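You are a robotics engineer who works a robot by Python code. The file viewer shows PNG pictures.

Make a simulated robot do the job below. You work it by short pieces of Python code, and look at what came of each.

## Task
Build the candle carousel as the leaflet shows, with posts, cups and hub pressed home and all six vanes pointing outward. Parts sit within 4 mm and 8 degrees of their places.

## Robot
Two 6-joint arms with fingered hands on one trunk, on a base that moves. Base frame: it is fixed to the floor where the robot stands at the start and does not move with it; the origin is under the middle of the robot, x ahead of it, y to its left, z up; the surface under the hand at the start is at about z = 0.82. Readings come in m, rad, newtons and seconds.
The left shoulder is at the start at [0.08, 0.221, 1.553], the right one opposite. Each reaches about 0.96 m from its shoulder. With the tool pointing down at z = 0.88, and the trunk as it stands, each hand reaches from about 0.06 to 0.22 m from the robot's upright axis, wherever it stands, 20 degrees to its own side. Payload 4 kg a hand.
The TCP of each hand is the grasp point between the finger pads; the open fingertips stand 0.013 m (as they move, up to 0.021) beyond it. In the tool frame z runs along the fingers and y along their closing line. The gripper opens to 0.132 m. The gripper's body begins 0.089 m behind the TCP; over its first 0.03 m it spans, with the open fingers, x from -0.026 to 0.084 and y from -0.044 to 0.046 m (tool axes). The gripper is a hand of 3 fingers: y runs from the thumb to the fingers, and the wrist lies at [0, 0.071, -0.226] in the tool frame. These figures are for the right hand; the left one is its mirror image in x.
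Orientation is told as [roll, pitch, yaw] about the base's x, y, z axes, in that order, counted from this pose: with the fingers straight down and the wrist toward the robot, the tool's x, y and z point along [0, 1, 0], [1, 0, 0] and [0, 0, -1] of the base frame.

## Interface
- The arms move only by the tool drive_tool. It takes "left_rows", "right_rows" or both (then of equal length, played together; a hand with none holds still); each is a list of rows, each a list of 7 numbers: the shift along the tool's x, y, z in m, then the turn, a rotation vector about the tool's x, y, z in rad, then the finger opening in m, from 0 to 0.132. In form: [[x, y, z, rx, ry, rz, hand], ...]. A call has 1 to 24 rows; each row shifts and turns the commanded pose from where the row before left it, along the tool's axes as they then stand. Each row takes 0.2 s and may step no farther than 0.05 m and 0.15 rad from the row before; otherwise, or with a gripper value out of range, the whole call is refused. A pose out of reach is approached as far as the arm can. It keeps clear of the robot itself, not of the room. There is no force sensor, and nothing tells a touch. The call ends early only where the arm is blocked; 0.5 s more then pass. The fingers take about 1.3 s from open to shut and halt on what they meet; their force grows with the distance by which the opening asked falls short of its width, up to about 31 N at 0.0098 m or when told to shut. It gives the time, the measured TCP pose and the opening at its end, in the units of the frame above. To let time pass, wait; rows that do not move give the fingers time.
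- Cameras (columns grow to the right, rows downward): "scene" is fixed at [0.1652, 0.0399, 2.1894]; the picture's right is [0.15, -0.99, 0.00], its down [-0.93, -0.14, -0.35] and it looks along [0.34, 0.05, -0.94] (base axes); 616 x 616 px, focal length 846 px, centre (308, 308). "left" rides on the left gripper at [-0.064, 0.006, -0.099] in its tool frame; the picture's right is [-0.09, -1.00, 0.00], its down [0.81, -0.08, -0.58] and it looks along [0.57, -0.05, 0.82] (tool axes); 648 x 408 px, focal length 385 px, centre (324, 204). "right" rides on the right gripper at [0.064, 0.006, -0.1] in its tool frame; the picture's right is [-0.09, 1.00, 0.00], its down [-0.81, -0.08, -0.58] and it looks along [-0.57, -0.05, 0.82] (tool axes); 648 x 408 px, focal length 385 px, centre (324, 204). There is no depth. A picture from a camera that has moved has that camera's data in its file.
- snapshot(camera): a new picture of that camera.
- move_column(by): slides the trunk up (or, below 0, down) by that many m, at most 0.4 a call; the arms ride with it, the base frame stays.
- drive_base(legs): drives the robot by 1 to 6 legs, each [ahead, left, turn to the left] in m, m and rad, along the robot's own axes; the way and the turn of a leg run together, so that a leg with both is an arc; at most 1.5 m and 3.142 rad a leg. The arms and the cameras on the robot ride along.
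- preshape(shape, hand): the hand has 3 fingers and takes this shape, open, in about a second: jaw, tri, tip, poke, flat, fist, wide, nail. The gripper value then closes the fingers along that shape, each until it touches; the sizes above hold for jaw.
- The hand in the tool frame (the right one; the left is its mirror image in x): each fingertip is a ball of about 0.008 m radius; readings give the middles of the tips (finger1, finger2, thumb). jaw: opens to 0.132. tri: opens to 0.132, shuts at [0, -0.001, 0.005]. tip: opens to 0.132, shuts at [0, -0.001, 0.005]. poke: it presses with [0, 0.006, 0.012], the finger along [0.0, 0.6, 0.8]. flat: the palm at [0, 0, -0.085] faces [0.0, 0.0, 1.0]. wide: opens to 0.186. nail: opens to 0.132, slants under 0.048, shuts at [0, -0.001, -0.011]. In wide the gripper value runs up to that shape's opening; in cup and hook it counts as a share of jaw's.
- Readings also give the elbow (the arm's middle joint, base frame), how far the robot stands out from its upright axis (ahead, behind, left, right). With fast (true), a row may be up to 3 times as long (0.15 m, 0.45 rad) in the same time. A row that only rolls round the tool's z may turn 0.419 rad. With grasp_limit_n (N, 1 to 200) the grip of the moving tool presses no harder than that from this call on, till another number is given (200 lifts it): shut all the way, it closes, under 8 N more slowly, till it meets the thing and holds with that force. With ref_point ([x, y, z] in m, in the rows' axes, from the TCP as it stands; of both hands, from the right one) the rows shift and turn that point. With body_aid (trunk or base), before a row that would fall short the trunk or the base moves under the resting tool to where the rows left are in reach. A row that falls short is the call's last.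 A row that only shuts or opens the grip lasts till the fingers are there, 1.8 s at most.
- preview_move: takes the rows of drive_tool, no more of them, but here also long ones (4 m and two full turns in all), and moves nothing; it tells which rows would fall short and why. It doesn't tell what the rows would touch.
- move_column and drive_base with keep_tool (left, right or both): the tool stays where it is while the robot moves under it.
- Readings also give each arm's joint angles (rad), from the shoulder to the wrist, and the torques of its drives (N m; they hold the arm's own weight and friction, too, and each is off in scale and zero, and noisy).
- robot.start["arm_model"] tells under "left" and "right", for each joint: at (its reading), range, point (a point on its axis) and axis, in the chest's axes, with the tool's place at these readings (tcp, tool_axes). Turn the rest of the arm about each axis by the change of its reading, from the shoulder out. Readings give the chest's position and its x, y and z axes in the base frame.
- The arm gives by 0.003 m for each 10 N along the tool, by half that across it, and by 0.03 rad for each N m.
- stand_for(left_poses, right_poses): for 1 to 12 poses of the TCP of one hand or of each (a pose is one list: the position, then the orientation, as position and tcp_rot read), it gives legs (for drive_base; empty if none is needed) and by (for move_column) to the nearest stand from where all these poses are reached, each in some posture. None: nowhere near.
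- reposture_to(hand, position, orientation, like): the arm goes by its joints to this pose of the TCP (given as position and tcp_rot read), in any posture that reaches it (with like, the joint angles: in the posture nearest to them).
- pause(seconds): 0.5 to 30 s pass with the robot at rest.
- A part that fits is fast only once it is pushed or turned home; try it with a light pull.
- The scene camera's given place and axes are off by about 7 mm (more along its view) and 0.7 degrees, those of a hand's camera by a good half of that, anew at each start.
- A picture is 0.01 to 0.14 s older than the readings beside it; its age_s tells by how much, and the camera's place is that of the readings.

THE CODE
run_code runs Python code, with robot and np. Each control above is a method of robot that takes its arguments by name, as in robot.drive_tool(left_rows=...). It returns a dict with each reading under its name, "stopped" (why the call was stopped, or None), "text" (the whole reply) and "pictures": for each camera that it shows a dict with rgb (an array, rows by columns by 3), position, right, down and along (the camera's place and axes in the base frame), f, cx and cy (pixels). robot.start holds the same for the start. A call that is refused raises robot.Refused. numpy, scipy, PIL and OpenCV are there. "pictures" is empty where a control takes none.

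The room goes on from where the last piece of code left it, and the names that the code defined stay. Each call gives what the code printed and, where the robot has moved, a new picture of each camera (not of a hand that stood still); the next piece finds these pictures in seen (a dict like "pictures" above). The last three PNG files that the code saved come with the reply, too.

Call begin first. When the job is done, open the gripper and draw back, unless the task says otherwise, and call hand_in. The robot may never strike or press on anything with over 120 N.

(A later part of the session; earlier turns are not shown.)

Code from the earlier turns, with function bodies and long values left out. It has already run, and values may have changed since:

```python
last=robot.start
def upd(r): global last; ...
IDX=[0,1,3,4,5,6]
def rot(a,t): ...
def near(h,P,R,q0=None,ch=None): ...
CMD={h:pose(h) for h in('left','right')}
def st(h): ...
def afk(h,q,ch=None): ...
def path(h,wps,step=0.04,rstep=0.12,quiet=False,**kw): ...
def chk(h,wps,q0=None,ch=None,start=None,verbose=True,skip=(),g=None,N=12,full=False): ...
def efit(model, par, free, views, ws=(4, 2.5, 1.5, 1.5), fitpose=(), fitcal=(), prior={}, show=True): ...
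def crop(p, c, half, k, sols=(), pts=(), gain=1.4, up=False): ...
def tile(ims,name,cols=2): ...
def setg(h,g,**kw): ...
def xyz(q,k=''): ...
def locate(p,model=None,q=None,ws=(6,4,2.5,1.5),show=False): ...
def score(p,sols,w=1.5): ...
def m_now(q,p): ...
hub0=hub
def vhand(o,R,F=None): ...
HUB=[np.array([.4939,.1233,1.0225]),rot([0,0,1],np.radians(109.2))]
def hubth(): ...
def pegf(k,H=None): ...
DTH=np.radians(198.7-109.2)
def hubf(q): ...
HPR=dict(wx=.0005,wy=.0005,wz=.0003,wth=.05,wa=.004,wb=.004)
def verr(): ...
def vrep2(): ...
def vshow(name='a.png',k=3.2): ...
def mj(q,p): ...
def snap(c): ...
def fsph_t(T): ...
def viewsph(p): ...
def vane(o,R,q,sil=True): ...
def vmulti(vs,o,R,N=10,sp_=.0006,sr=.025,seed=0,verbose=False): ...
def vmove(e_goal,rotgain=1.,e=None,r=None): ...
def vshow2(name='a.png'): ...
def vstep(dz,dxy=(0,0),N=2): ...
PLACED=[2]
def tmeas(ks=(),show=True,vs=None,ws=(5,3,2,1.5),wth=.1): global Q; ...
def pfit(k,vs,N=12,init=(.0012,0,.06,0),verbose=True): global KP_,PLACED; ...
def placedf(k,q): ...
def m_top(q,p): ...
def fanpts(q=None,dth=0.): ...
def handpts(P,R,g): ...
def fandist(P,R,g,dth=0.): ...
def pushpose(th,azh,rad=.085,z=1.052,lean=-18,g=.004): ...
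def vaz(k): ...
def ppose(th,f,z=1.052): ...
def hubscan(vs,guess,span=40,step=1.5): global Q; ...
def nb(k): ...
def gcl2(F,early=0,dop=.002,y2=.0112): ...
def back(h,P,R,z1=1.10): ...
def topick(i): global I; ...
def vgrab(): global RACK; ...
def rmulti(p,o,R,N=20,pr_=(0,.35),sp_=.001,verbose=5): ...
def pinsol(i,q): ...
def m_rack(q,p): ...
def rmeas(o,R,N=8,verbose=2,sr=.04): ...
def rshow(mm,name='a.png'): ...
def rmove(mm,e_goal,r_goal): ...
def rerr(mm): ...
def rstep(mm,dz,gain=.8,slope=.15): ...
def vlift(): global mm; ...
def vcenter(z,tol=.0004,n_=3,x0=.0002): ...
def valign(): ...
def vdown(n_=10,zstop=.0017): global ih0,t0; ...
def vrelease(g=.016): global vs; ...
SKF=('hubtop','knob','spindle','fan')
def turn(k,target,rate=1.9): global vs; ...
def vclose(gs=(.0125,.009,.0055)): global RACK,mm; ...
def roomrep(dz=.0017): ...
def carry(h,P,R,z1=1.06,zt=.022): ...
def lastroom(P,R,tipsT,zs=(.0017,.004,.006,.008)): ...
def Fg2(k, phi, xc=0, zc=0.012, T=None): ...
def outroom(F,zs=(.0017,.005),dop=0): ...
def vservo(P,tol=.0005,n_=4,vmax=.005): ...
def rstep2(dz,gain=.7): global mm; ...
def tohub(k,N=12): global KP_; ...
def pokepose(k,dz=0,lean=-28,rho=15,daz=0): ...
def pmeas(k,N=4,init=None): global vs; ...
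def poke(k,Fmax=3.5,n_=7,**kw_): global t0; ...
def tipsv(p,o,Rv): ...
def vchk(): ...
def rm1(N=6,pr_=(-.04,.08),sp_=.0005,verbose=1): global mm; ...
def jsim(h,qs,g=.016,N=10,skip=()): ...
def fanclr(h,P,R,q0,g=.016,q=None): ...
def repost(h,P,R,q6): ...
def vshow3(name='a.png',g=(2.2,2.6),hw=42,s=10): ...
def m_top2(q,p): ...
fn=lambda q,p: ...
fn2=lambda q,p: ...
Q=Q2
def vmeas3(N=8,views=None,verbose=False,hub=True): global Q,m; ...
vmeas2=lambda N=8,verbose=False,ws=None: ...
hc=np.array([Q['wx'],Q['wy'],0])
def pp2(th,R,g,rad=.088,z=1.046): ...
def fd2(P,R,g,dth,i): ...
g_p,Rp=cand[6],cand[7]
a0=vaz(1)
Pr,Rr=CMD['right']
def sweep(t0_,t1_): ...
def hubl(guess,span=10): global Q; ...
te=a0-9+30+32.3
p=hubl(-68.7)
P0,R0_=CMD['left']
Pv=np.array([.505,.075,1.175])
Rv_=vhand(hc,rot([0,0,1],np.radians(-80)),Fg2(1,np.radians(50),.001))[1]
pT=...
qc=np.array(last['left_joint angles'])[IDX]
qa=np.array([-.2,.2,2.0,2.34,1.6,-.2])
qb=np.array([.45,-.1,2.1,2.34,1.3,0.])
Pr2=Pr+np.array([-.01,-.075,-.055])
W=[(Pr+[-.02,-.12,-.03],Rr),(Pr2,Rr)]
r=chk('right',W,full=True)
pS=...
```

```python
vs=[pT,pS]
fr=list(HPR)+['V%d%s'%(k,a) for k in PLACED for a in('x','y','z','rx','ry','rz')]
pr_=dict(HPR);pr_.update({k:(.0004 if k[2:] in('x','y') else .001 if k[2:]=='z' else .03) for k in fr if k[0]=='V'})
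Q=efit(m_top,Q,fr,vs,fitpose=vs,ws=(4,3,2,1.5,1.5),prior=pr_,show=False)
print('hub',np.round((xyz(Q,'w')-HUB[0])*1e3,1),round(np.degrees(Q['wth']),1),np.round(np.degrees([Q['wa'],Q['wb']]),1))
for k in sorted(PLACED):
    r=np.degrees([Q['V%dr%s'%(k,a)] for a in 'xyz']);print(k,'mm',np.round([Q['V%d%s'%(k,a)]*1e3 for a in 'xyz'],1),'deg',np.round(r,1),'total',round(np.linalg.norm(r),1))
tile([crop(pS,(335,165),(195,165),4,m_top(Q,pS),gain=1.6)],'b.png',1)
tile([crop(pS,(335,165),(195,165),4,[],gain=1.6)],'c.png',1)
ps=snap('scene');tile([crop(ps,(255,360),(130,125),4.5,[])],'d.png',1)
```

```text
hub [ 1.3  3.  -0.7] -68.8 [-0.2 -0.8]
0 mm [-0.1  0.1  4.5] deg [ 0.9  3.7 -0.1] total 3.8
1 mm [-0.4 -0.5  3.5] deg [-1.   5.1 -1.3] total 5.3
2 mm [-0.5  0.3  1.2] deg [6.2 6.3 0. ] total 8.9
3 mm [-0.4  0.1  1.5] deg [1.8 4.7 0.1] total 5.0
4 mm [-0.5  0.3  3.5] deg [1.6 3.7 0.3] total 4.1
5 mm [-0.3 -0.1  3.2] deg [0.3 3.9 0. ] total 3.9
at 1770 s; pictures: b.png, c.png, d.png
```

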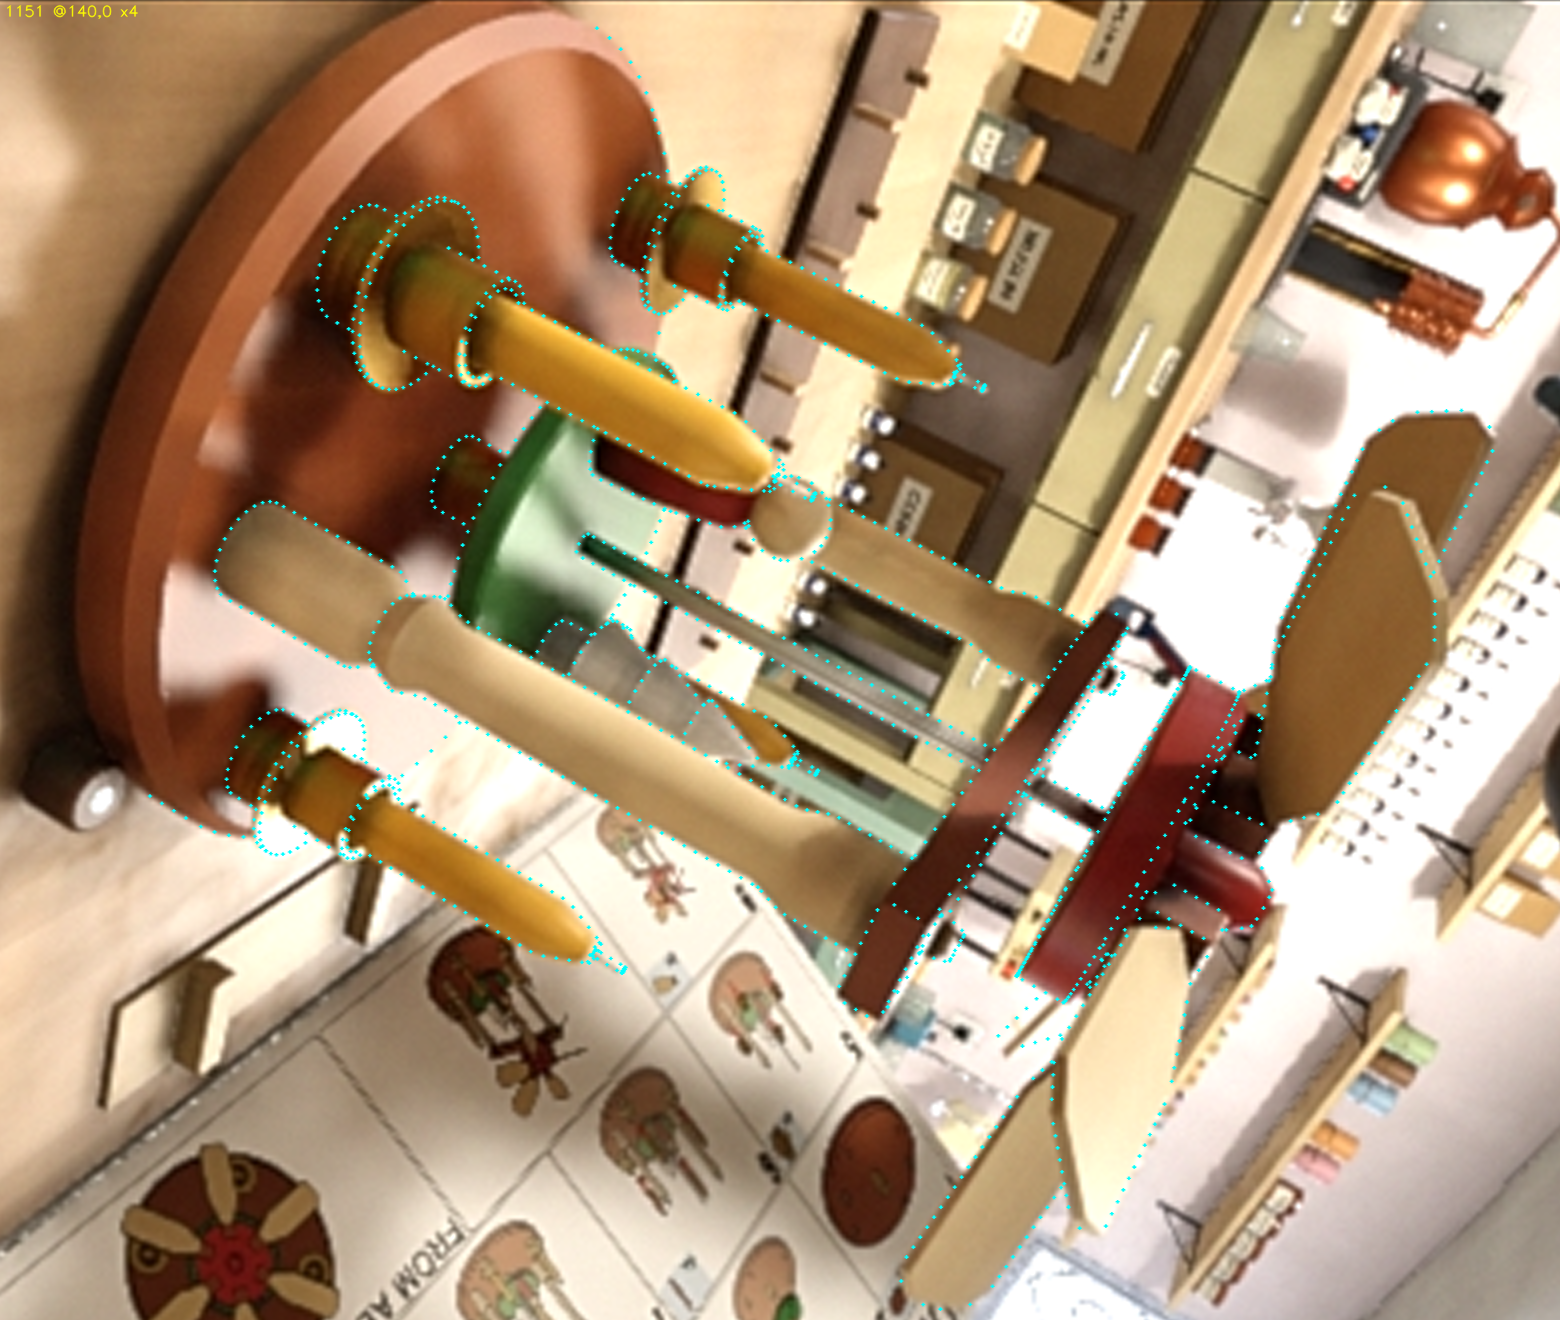

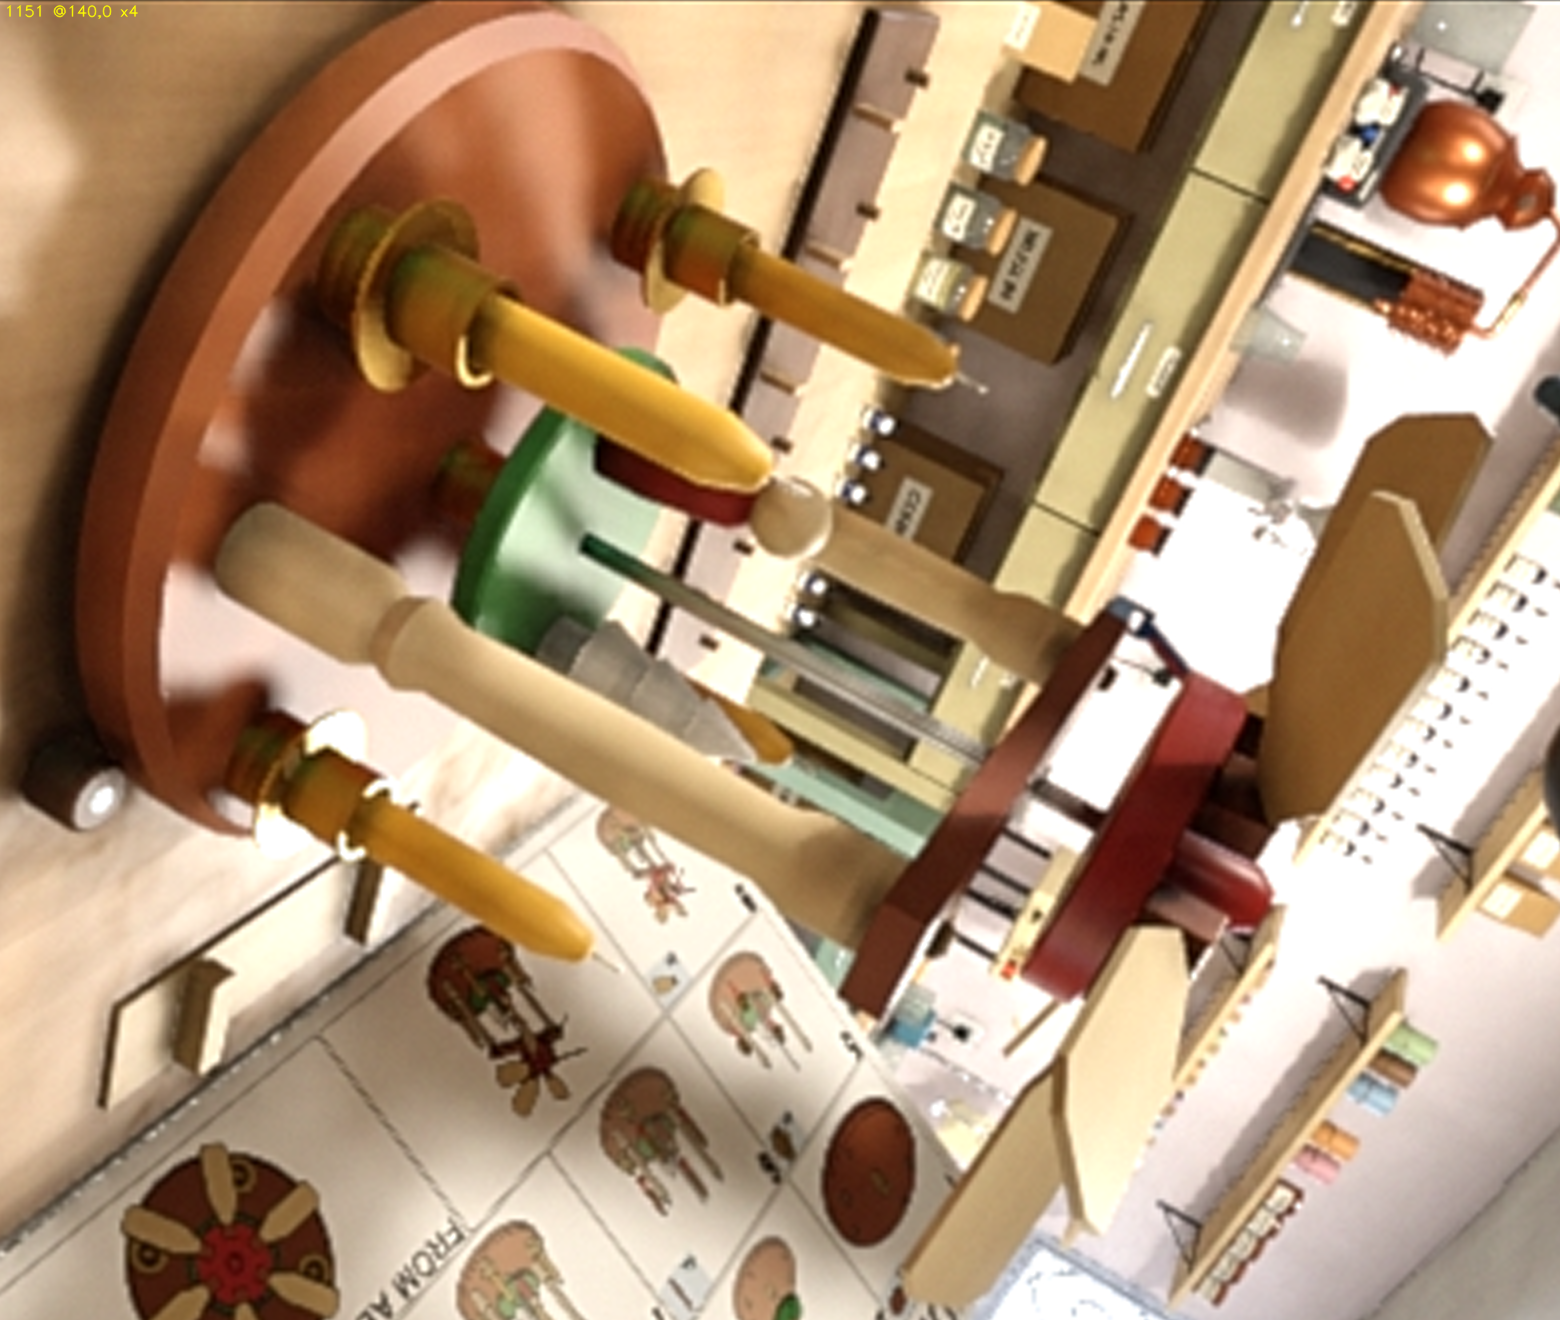

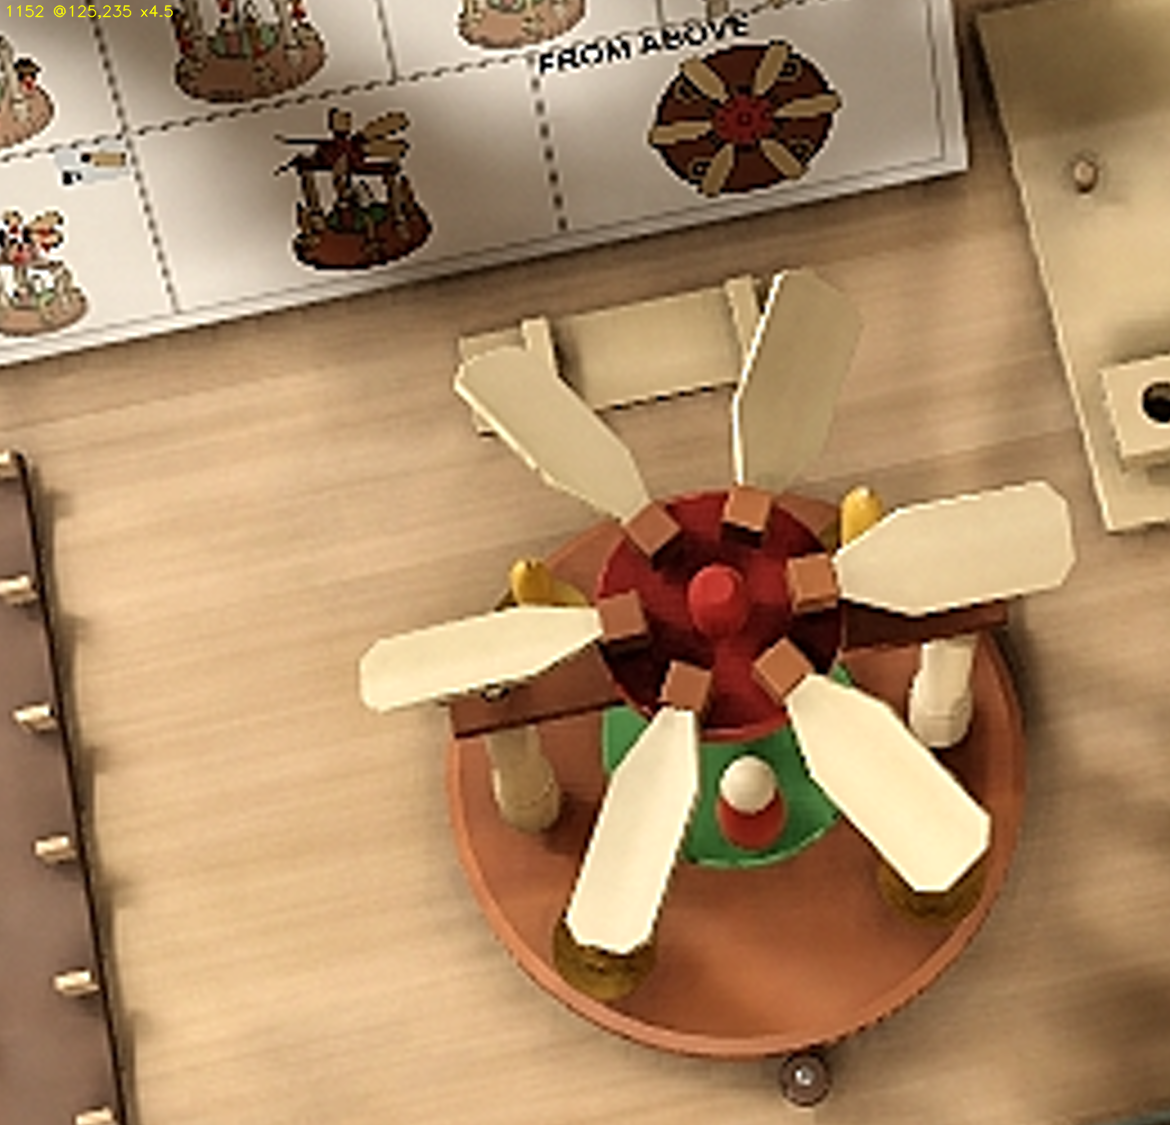

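```python
W=[(Pr+np.array([0,-.005,0]),Rr)];r=chk('right',W,full=True);assert r[0]>.1 and r[1][0]>.035
path('right',W,step=.015,rstep=.07);upd(robot.pause(seconds=.6));pS2=snap('right')
Q0=dict(Q)
def m_hub(q,p):
    S=m_now(dict(q,rth=q['wth']+DTH),p)+hub0(*hubf(q),q)
    for k in PLACED: S+=[dict(s,fit=False) for s in vane(*placedf(k,q),q)]
    return S
Q1=dict(Q,wx=HUB[0][0]+.0007,wy=HUB[0][1]+.0013,wz=1.0224,wa=0.,wb=.005)
for k in PLACED: Q1.update({'V%dx'%k:-.0003,'V%dy'%k:0.,'V%dz'%k:.002,'V%drx'%k:.02,'V%dry'%k:.075,'V%drz'%k:0.})
vs=[pT,pS,pS2]
for p in vs: efit(m_hub,Q1,[],[p],fitpose=[p],ws=(8,5,3,2,1.5),show=False)
Q1=efit(m_hub,Q1,list(HPR),vs,fitpose=vs,ws=(4,3,2,1.5,1.5),prior=dict(HPR,wa=.01,wb=.01),show=True)
print(np.round((xyz(Q1,'w')-HUB[0])*1e3,2),np.degrees([Q1['wth'],Q1['wa'],Q1['wb']]),[np.round(p['dp']*1e3,1) for p in vs])
tile([crop(pS,(440,200),(90,115),5,m_top(Q1,pS),gain=1.5),crop(pS2,(380,175),(100,165),3.5,m_top(Q1,pS2),gain=1.5)],'a.png',2)
```

```text
wp [ 0.4895 -0.0513  1.0458] q [ 0.33 -0.26  2.03  0.53 -1.66 -2.1 ] margin 0.35 min 0.35 jump 0.03 clear (0.053, 'fan')
right t 1771.4 P [ 0.493  -0.0488  1.0454] err mm [ 3.5  2.5 -0.4] mrad [-6. -6.  2.] open 0.1322 q [ 0.33 -0.26  2.04  0.53 -1.66 -2.1 ] cz 1.5403
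n [574, 1484, 1334] med [0.5, 0.45, 0.42]
wx=495.15(0.11) wy=125.77(0.17) wz=1021.91(0.08) wth=-1207.96(3.88) wa=-3.35(2.37) wb=0.77(2.39)
[ 1.25  2.47 -0.59] [-69.2111  -0.1917   0.0442] [array([-0.2, -2.1,  1.8, -0. , -0.5,  0.8]), array([-1.1, -0.4,  1.2,  0.5, -0.6,  0.6]), array([-0.3, -0.5, -0.5,  1.8, -2.6,  0.1])]
at 1772 s; pictures: scene, right, a.png
```

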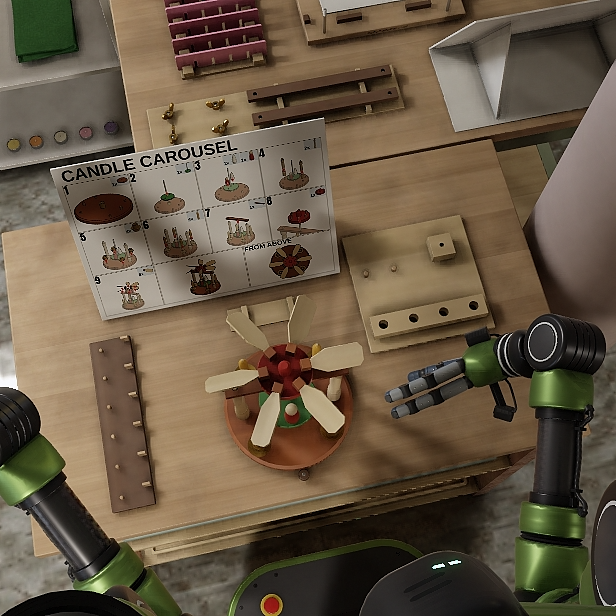

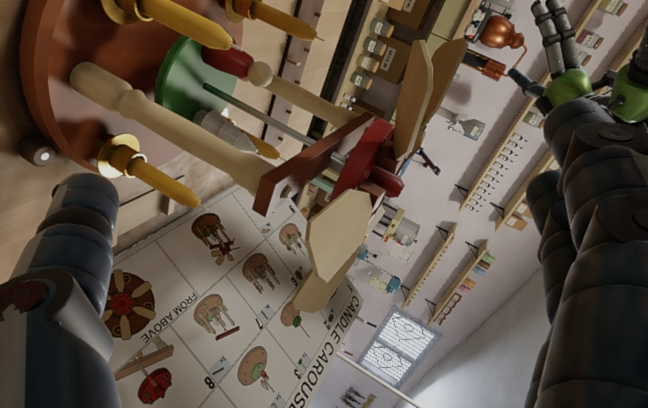

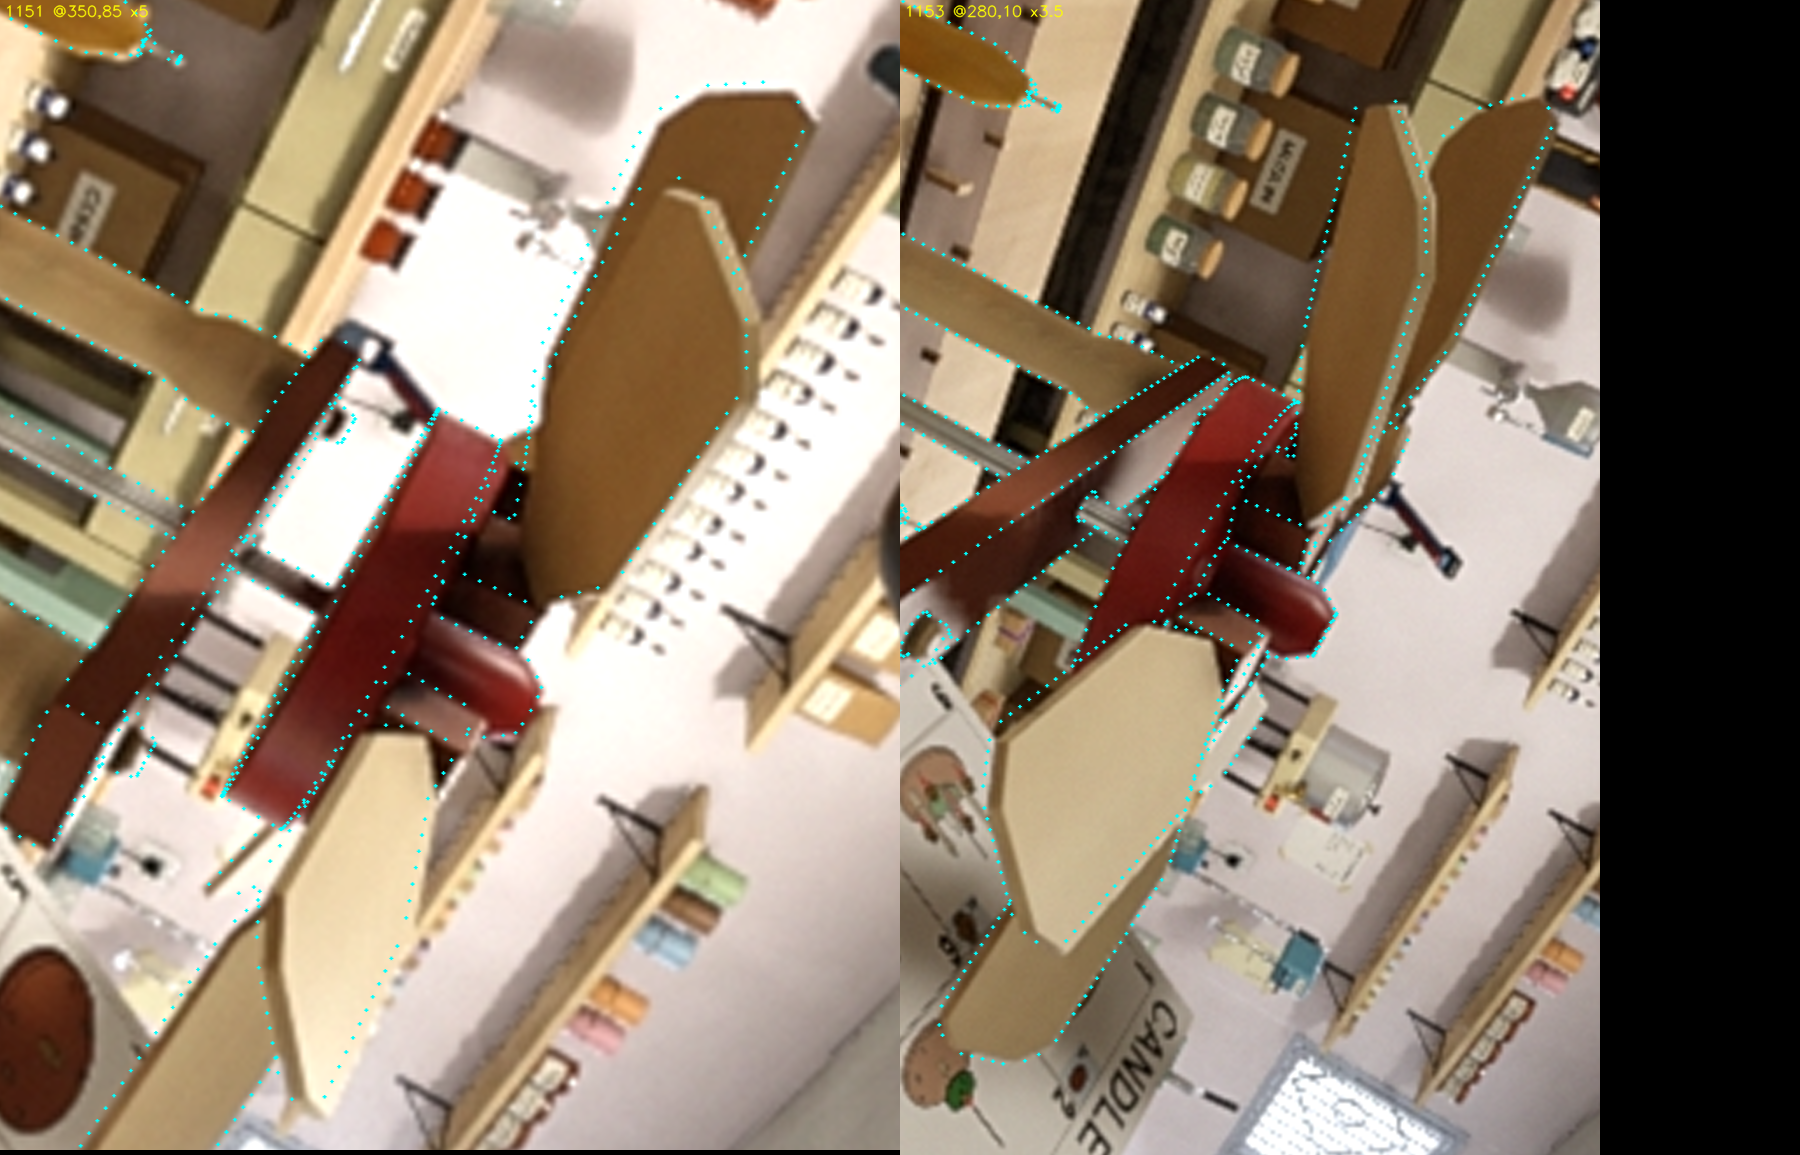

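```python
Q2=dict(Q1,wa=.004,wb=.018,wz=1.0223)
for p in vs: efit(m_top,Q2,[],[p],fitpose=[p],ws=(4,3,2,1.5),show=False)
Q2=efit(m_top,Q2,list(HPR),vs,fitpose=vs,ws=(4,3,2,1.5,1.5),prior=dict(HPR,wa=.008,wb=.008),show=True)
pr_=dict(HPR);pr_.update({k:(.0003 if k[2:] in('x','y') else .001 if k[2:]=='z' else .02) for k in fr if k[0]=='V'})
Q2=efit(m_top,Q2,fr,vs,fitpose=vs,ws=(3,2,1.5,1.5),prior=pr_,show=False)
print('hub',np.round((xyz(Q2,'w')-HUB[0])*1e3,1),round(np.degrees(Q2['wth']),1),np.round(np.degrees([Q2['wa'],Q2['wb']]),1))
for k in sorted(PLACED):
    r=np.degrees([Q2['V%dr%s'%(k,a)] for a in 'xyz']);print(k,'mm',np.round([Q2['V%d%s'%(k,a)]*1e3 for a in 'xyz'],1),'deg',np.round(r,1),'total',round(np.linalg.norm(r),1))
print([round(score(p,m_top(Q2,p)[-19:]),3) for p in vs],[round(score(p,m_top(Q0,p)[-19:]),3) for p in vs])
tile([crop(pS,(440,200),(90,115),5,m_top(Q2,pS),gain=1.5),crop(pS2,(380,175),(100,165),3.5,m_top(Q2,pS2),gain=1.5)],'b.png',2)
```

```text
n [1277, 1758, 1738] med [0.39, 0.44, 0.41]
wx=495.02(0.06) wy=125.63(0.12) wz=1022.48(0.06) wth=-1198.08(0.69) wa=4.23(0.56) wb=11.97(0.67)
hub [ 1.   2.2 -0.3] -68.9 [0.4 0.8]
0 mm [-0.3  0.3  2.8] deg [2.  4.7 0.1] total 5.1
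1 mm [-0.4 -0.1  2.5] deg [0.7 4.2 0.5] total 4.3
2 mm [-0.5  0.2  2.6] deg [0.7 4.2 0.5] total 4.3
3 mm [-0.4  0.   2.2] deg [0.9 3.8 0.1] total 3.9
4 mm [-0.4 -0.1  2.3] deg [-0.3  4.   0.2] total 4.1
5 mm [-0.2  0.   1.8] deg [1.1 3.9 0.6] total 4.1
[0.595, 0.633, 0.658] [0.571, 0.554, 0.416]
at 1772 s; pictures: b.png
```

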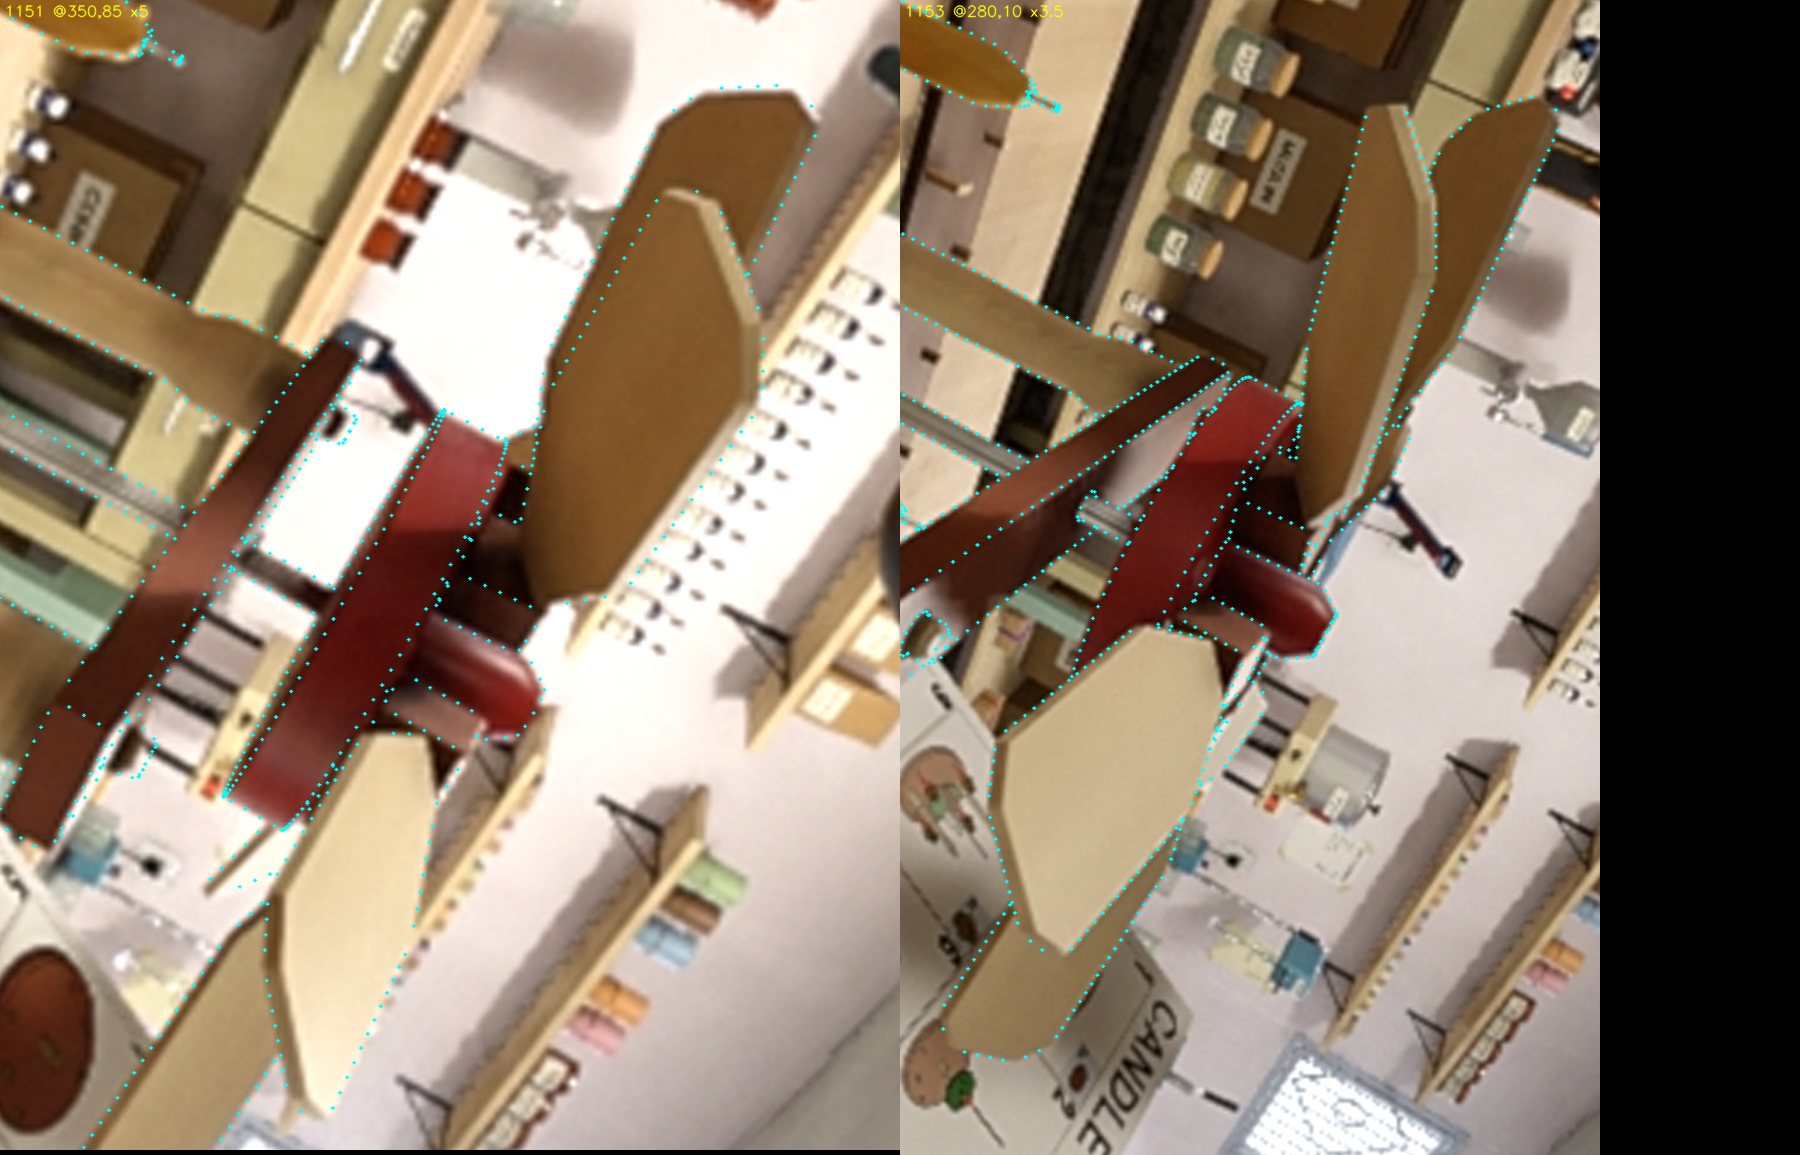

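```python
Q=Q2;best=[]
for rx in (0,.03,.05,.07,.09):
    for ry in (.06,.075,.09):
        q=dict(Q,V2rx=rx,V2ry=ry,V2z=.002);f2=['V2z','V2rx','V2ry','V2rz']
        q=efit(m_top,q,f2,vs,fitpose=[],ws=(2,1.5),prior=dict(V2z=.0005,V2rx=.015,V2ry=.015,V2rz=.02),show=False)
        best.append((round(sum(score(p,m_top(q,p)[-19:]) for p in vs),4),round(q['V2z']*1e3,1),np.round(np.degrees([q['V2rx'],q['V2ry'],q['V2rz']]),1).tolist()))
best.sort(reverse=True);print(best[:5])
qr_=np.array(last['right_joint angles'])[IDX];qe=np.array([.95,-.3,2.2,.2,-1.5,-2.0])
W1=[(Pr+[-.02,-.09,-.005],Rr)];q1_=near('right',*W1[0],qr_)[0];W=W1+[afk('right',q1_+(qe-q1_)*t)[:2] for t in (.33,.66,1)]
r=chk('right',W,full=True,verbose=False);print(r);assert r[0]>.1 and r[1][0]>.03
path('right',W,step=.025,rstep=.07)
s1=snap('scene');upd(robot.pause(seconds=8));s2=snap('scene');st('left');st('right')
tile([crop(s,(285,385),(100,100),4.5,[]) for s in (s1,s2)],'c.png',2)
```

```text
[(1.8877, np.float64(2.6), [1.5, 4.0, 0.5]), (1.8872, np.float64(2.6), [1.0, 4.0, 0.5]), (1.8868, np.float64(2.6), [1.0, 4.1, 0.5]), (1.8845, np.float64(2.5), [0.3, 4.1, 0.4]), (1.8834, np.float64(2.5), [0.3, 4.2, 0.5])]
(0.20607204883566643, (0.057, 'fan'), np.float64(0.026467541465145628))
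right t 1776.4 P [ 0.5721 -0.2975  1.0518] err mm [1.8 3.4 0.9] mrad [-0. -5.  0.] open 0.1322 q [ 0.96 -0.31  2.21  0.2  -1.5  -2.01] cz 1.5404
left t 1784.4 P [0.2201 0.5624 1.1115] err mm [0.9 1.4 0.1] mrad [ 3.  3. -3.] open 0.1319 q [ 0.46 -0.11  2.11  2.34  1.29 -0.01] cz 1.5404
right t 1784.4 P [ 0.5719 -0.2974  1.0516] err mm [1.6 3.5 0.7] mrad [-0. -5.  0.] open 0.1322 q [ 0.96 -0.31  2.21  0.2  -1.5  -2.01] cz 1.5404
at 1784 s; pictures: scene, right, c.png
```

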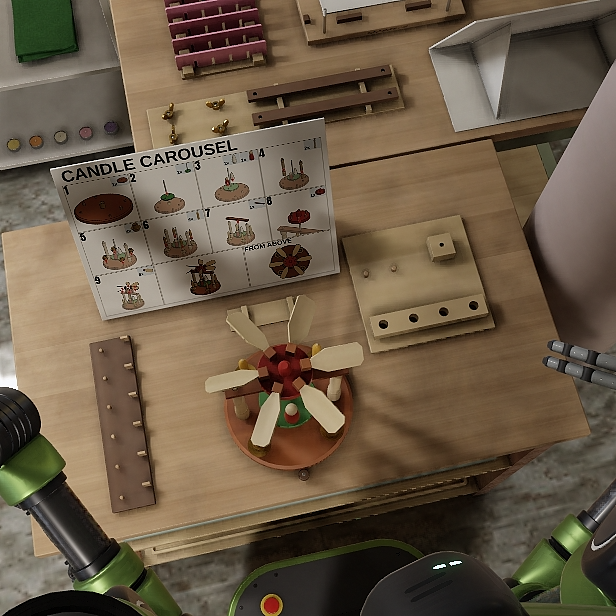

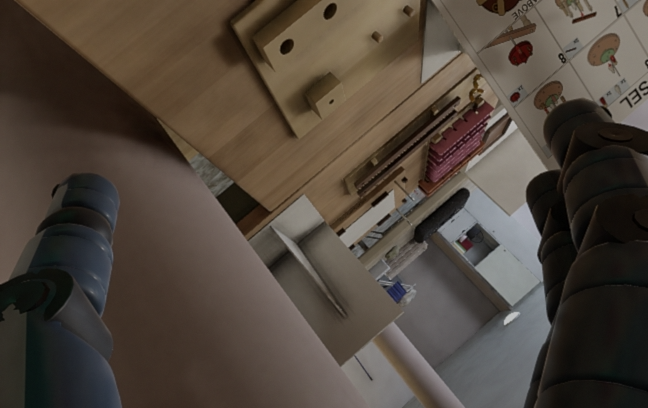

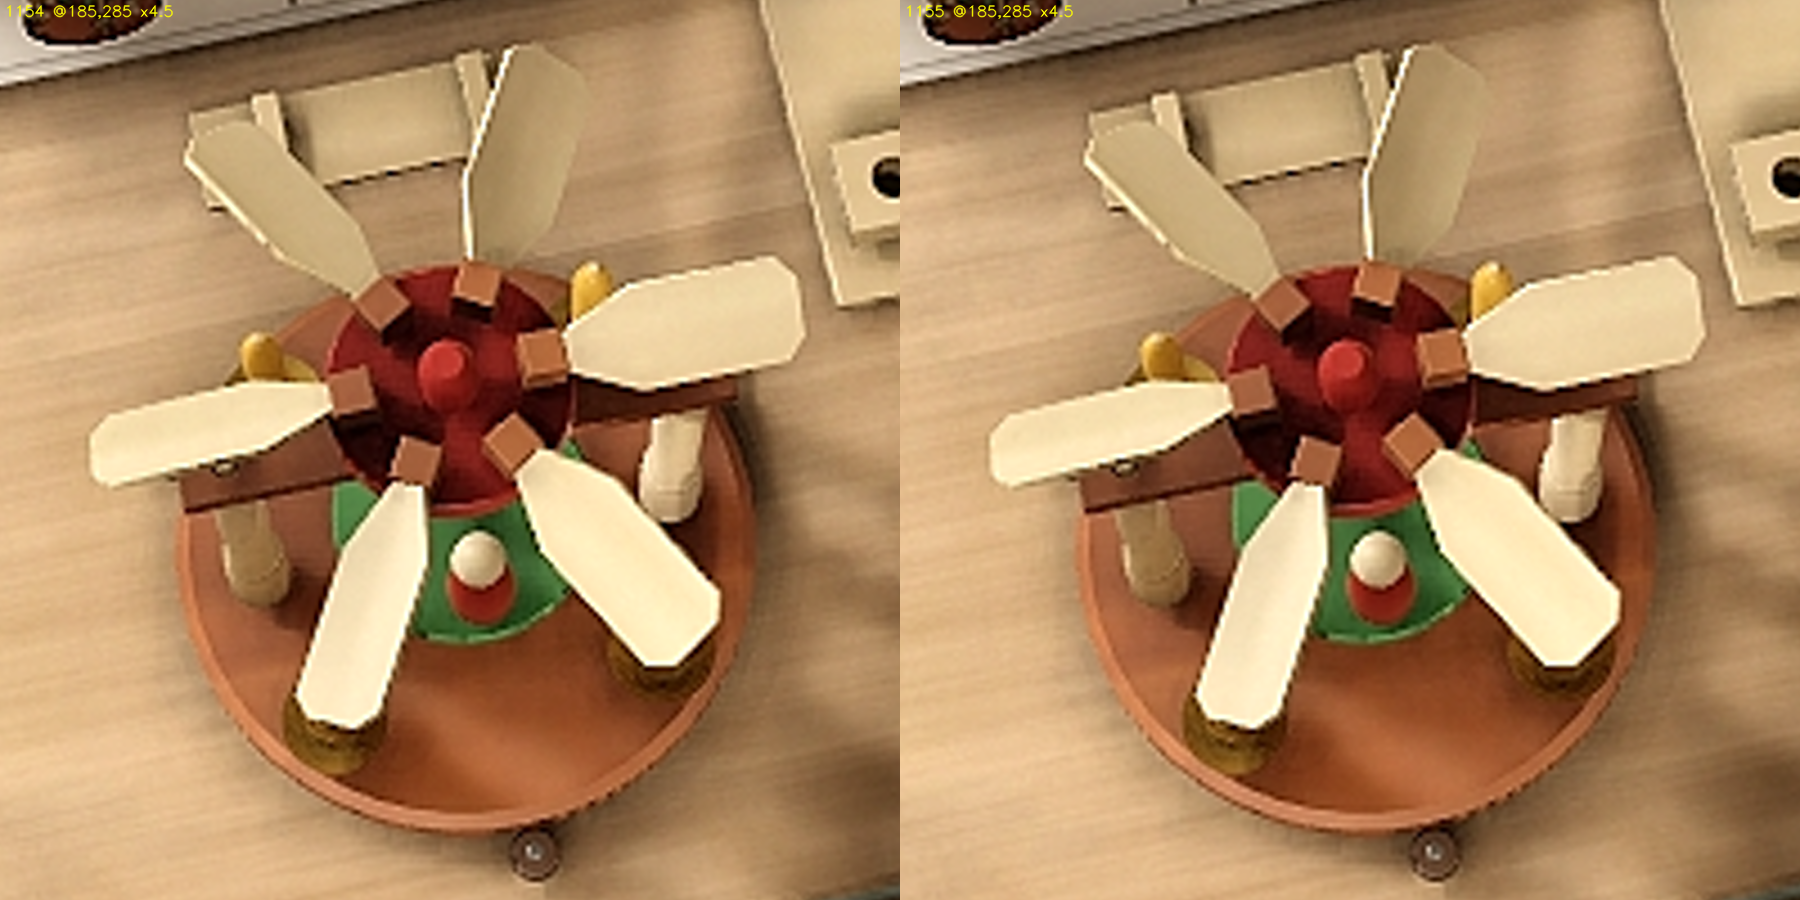

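Request:
hand_in()

```text
Handed in.
```

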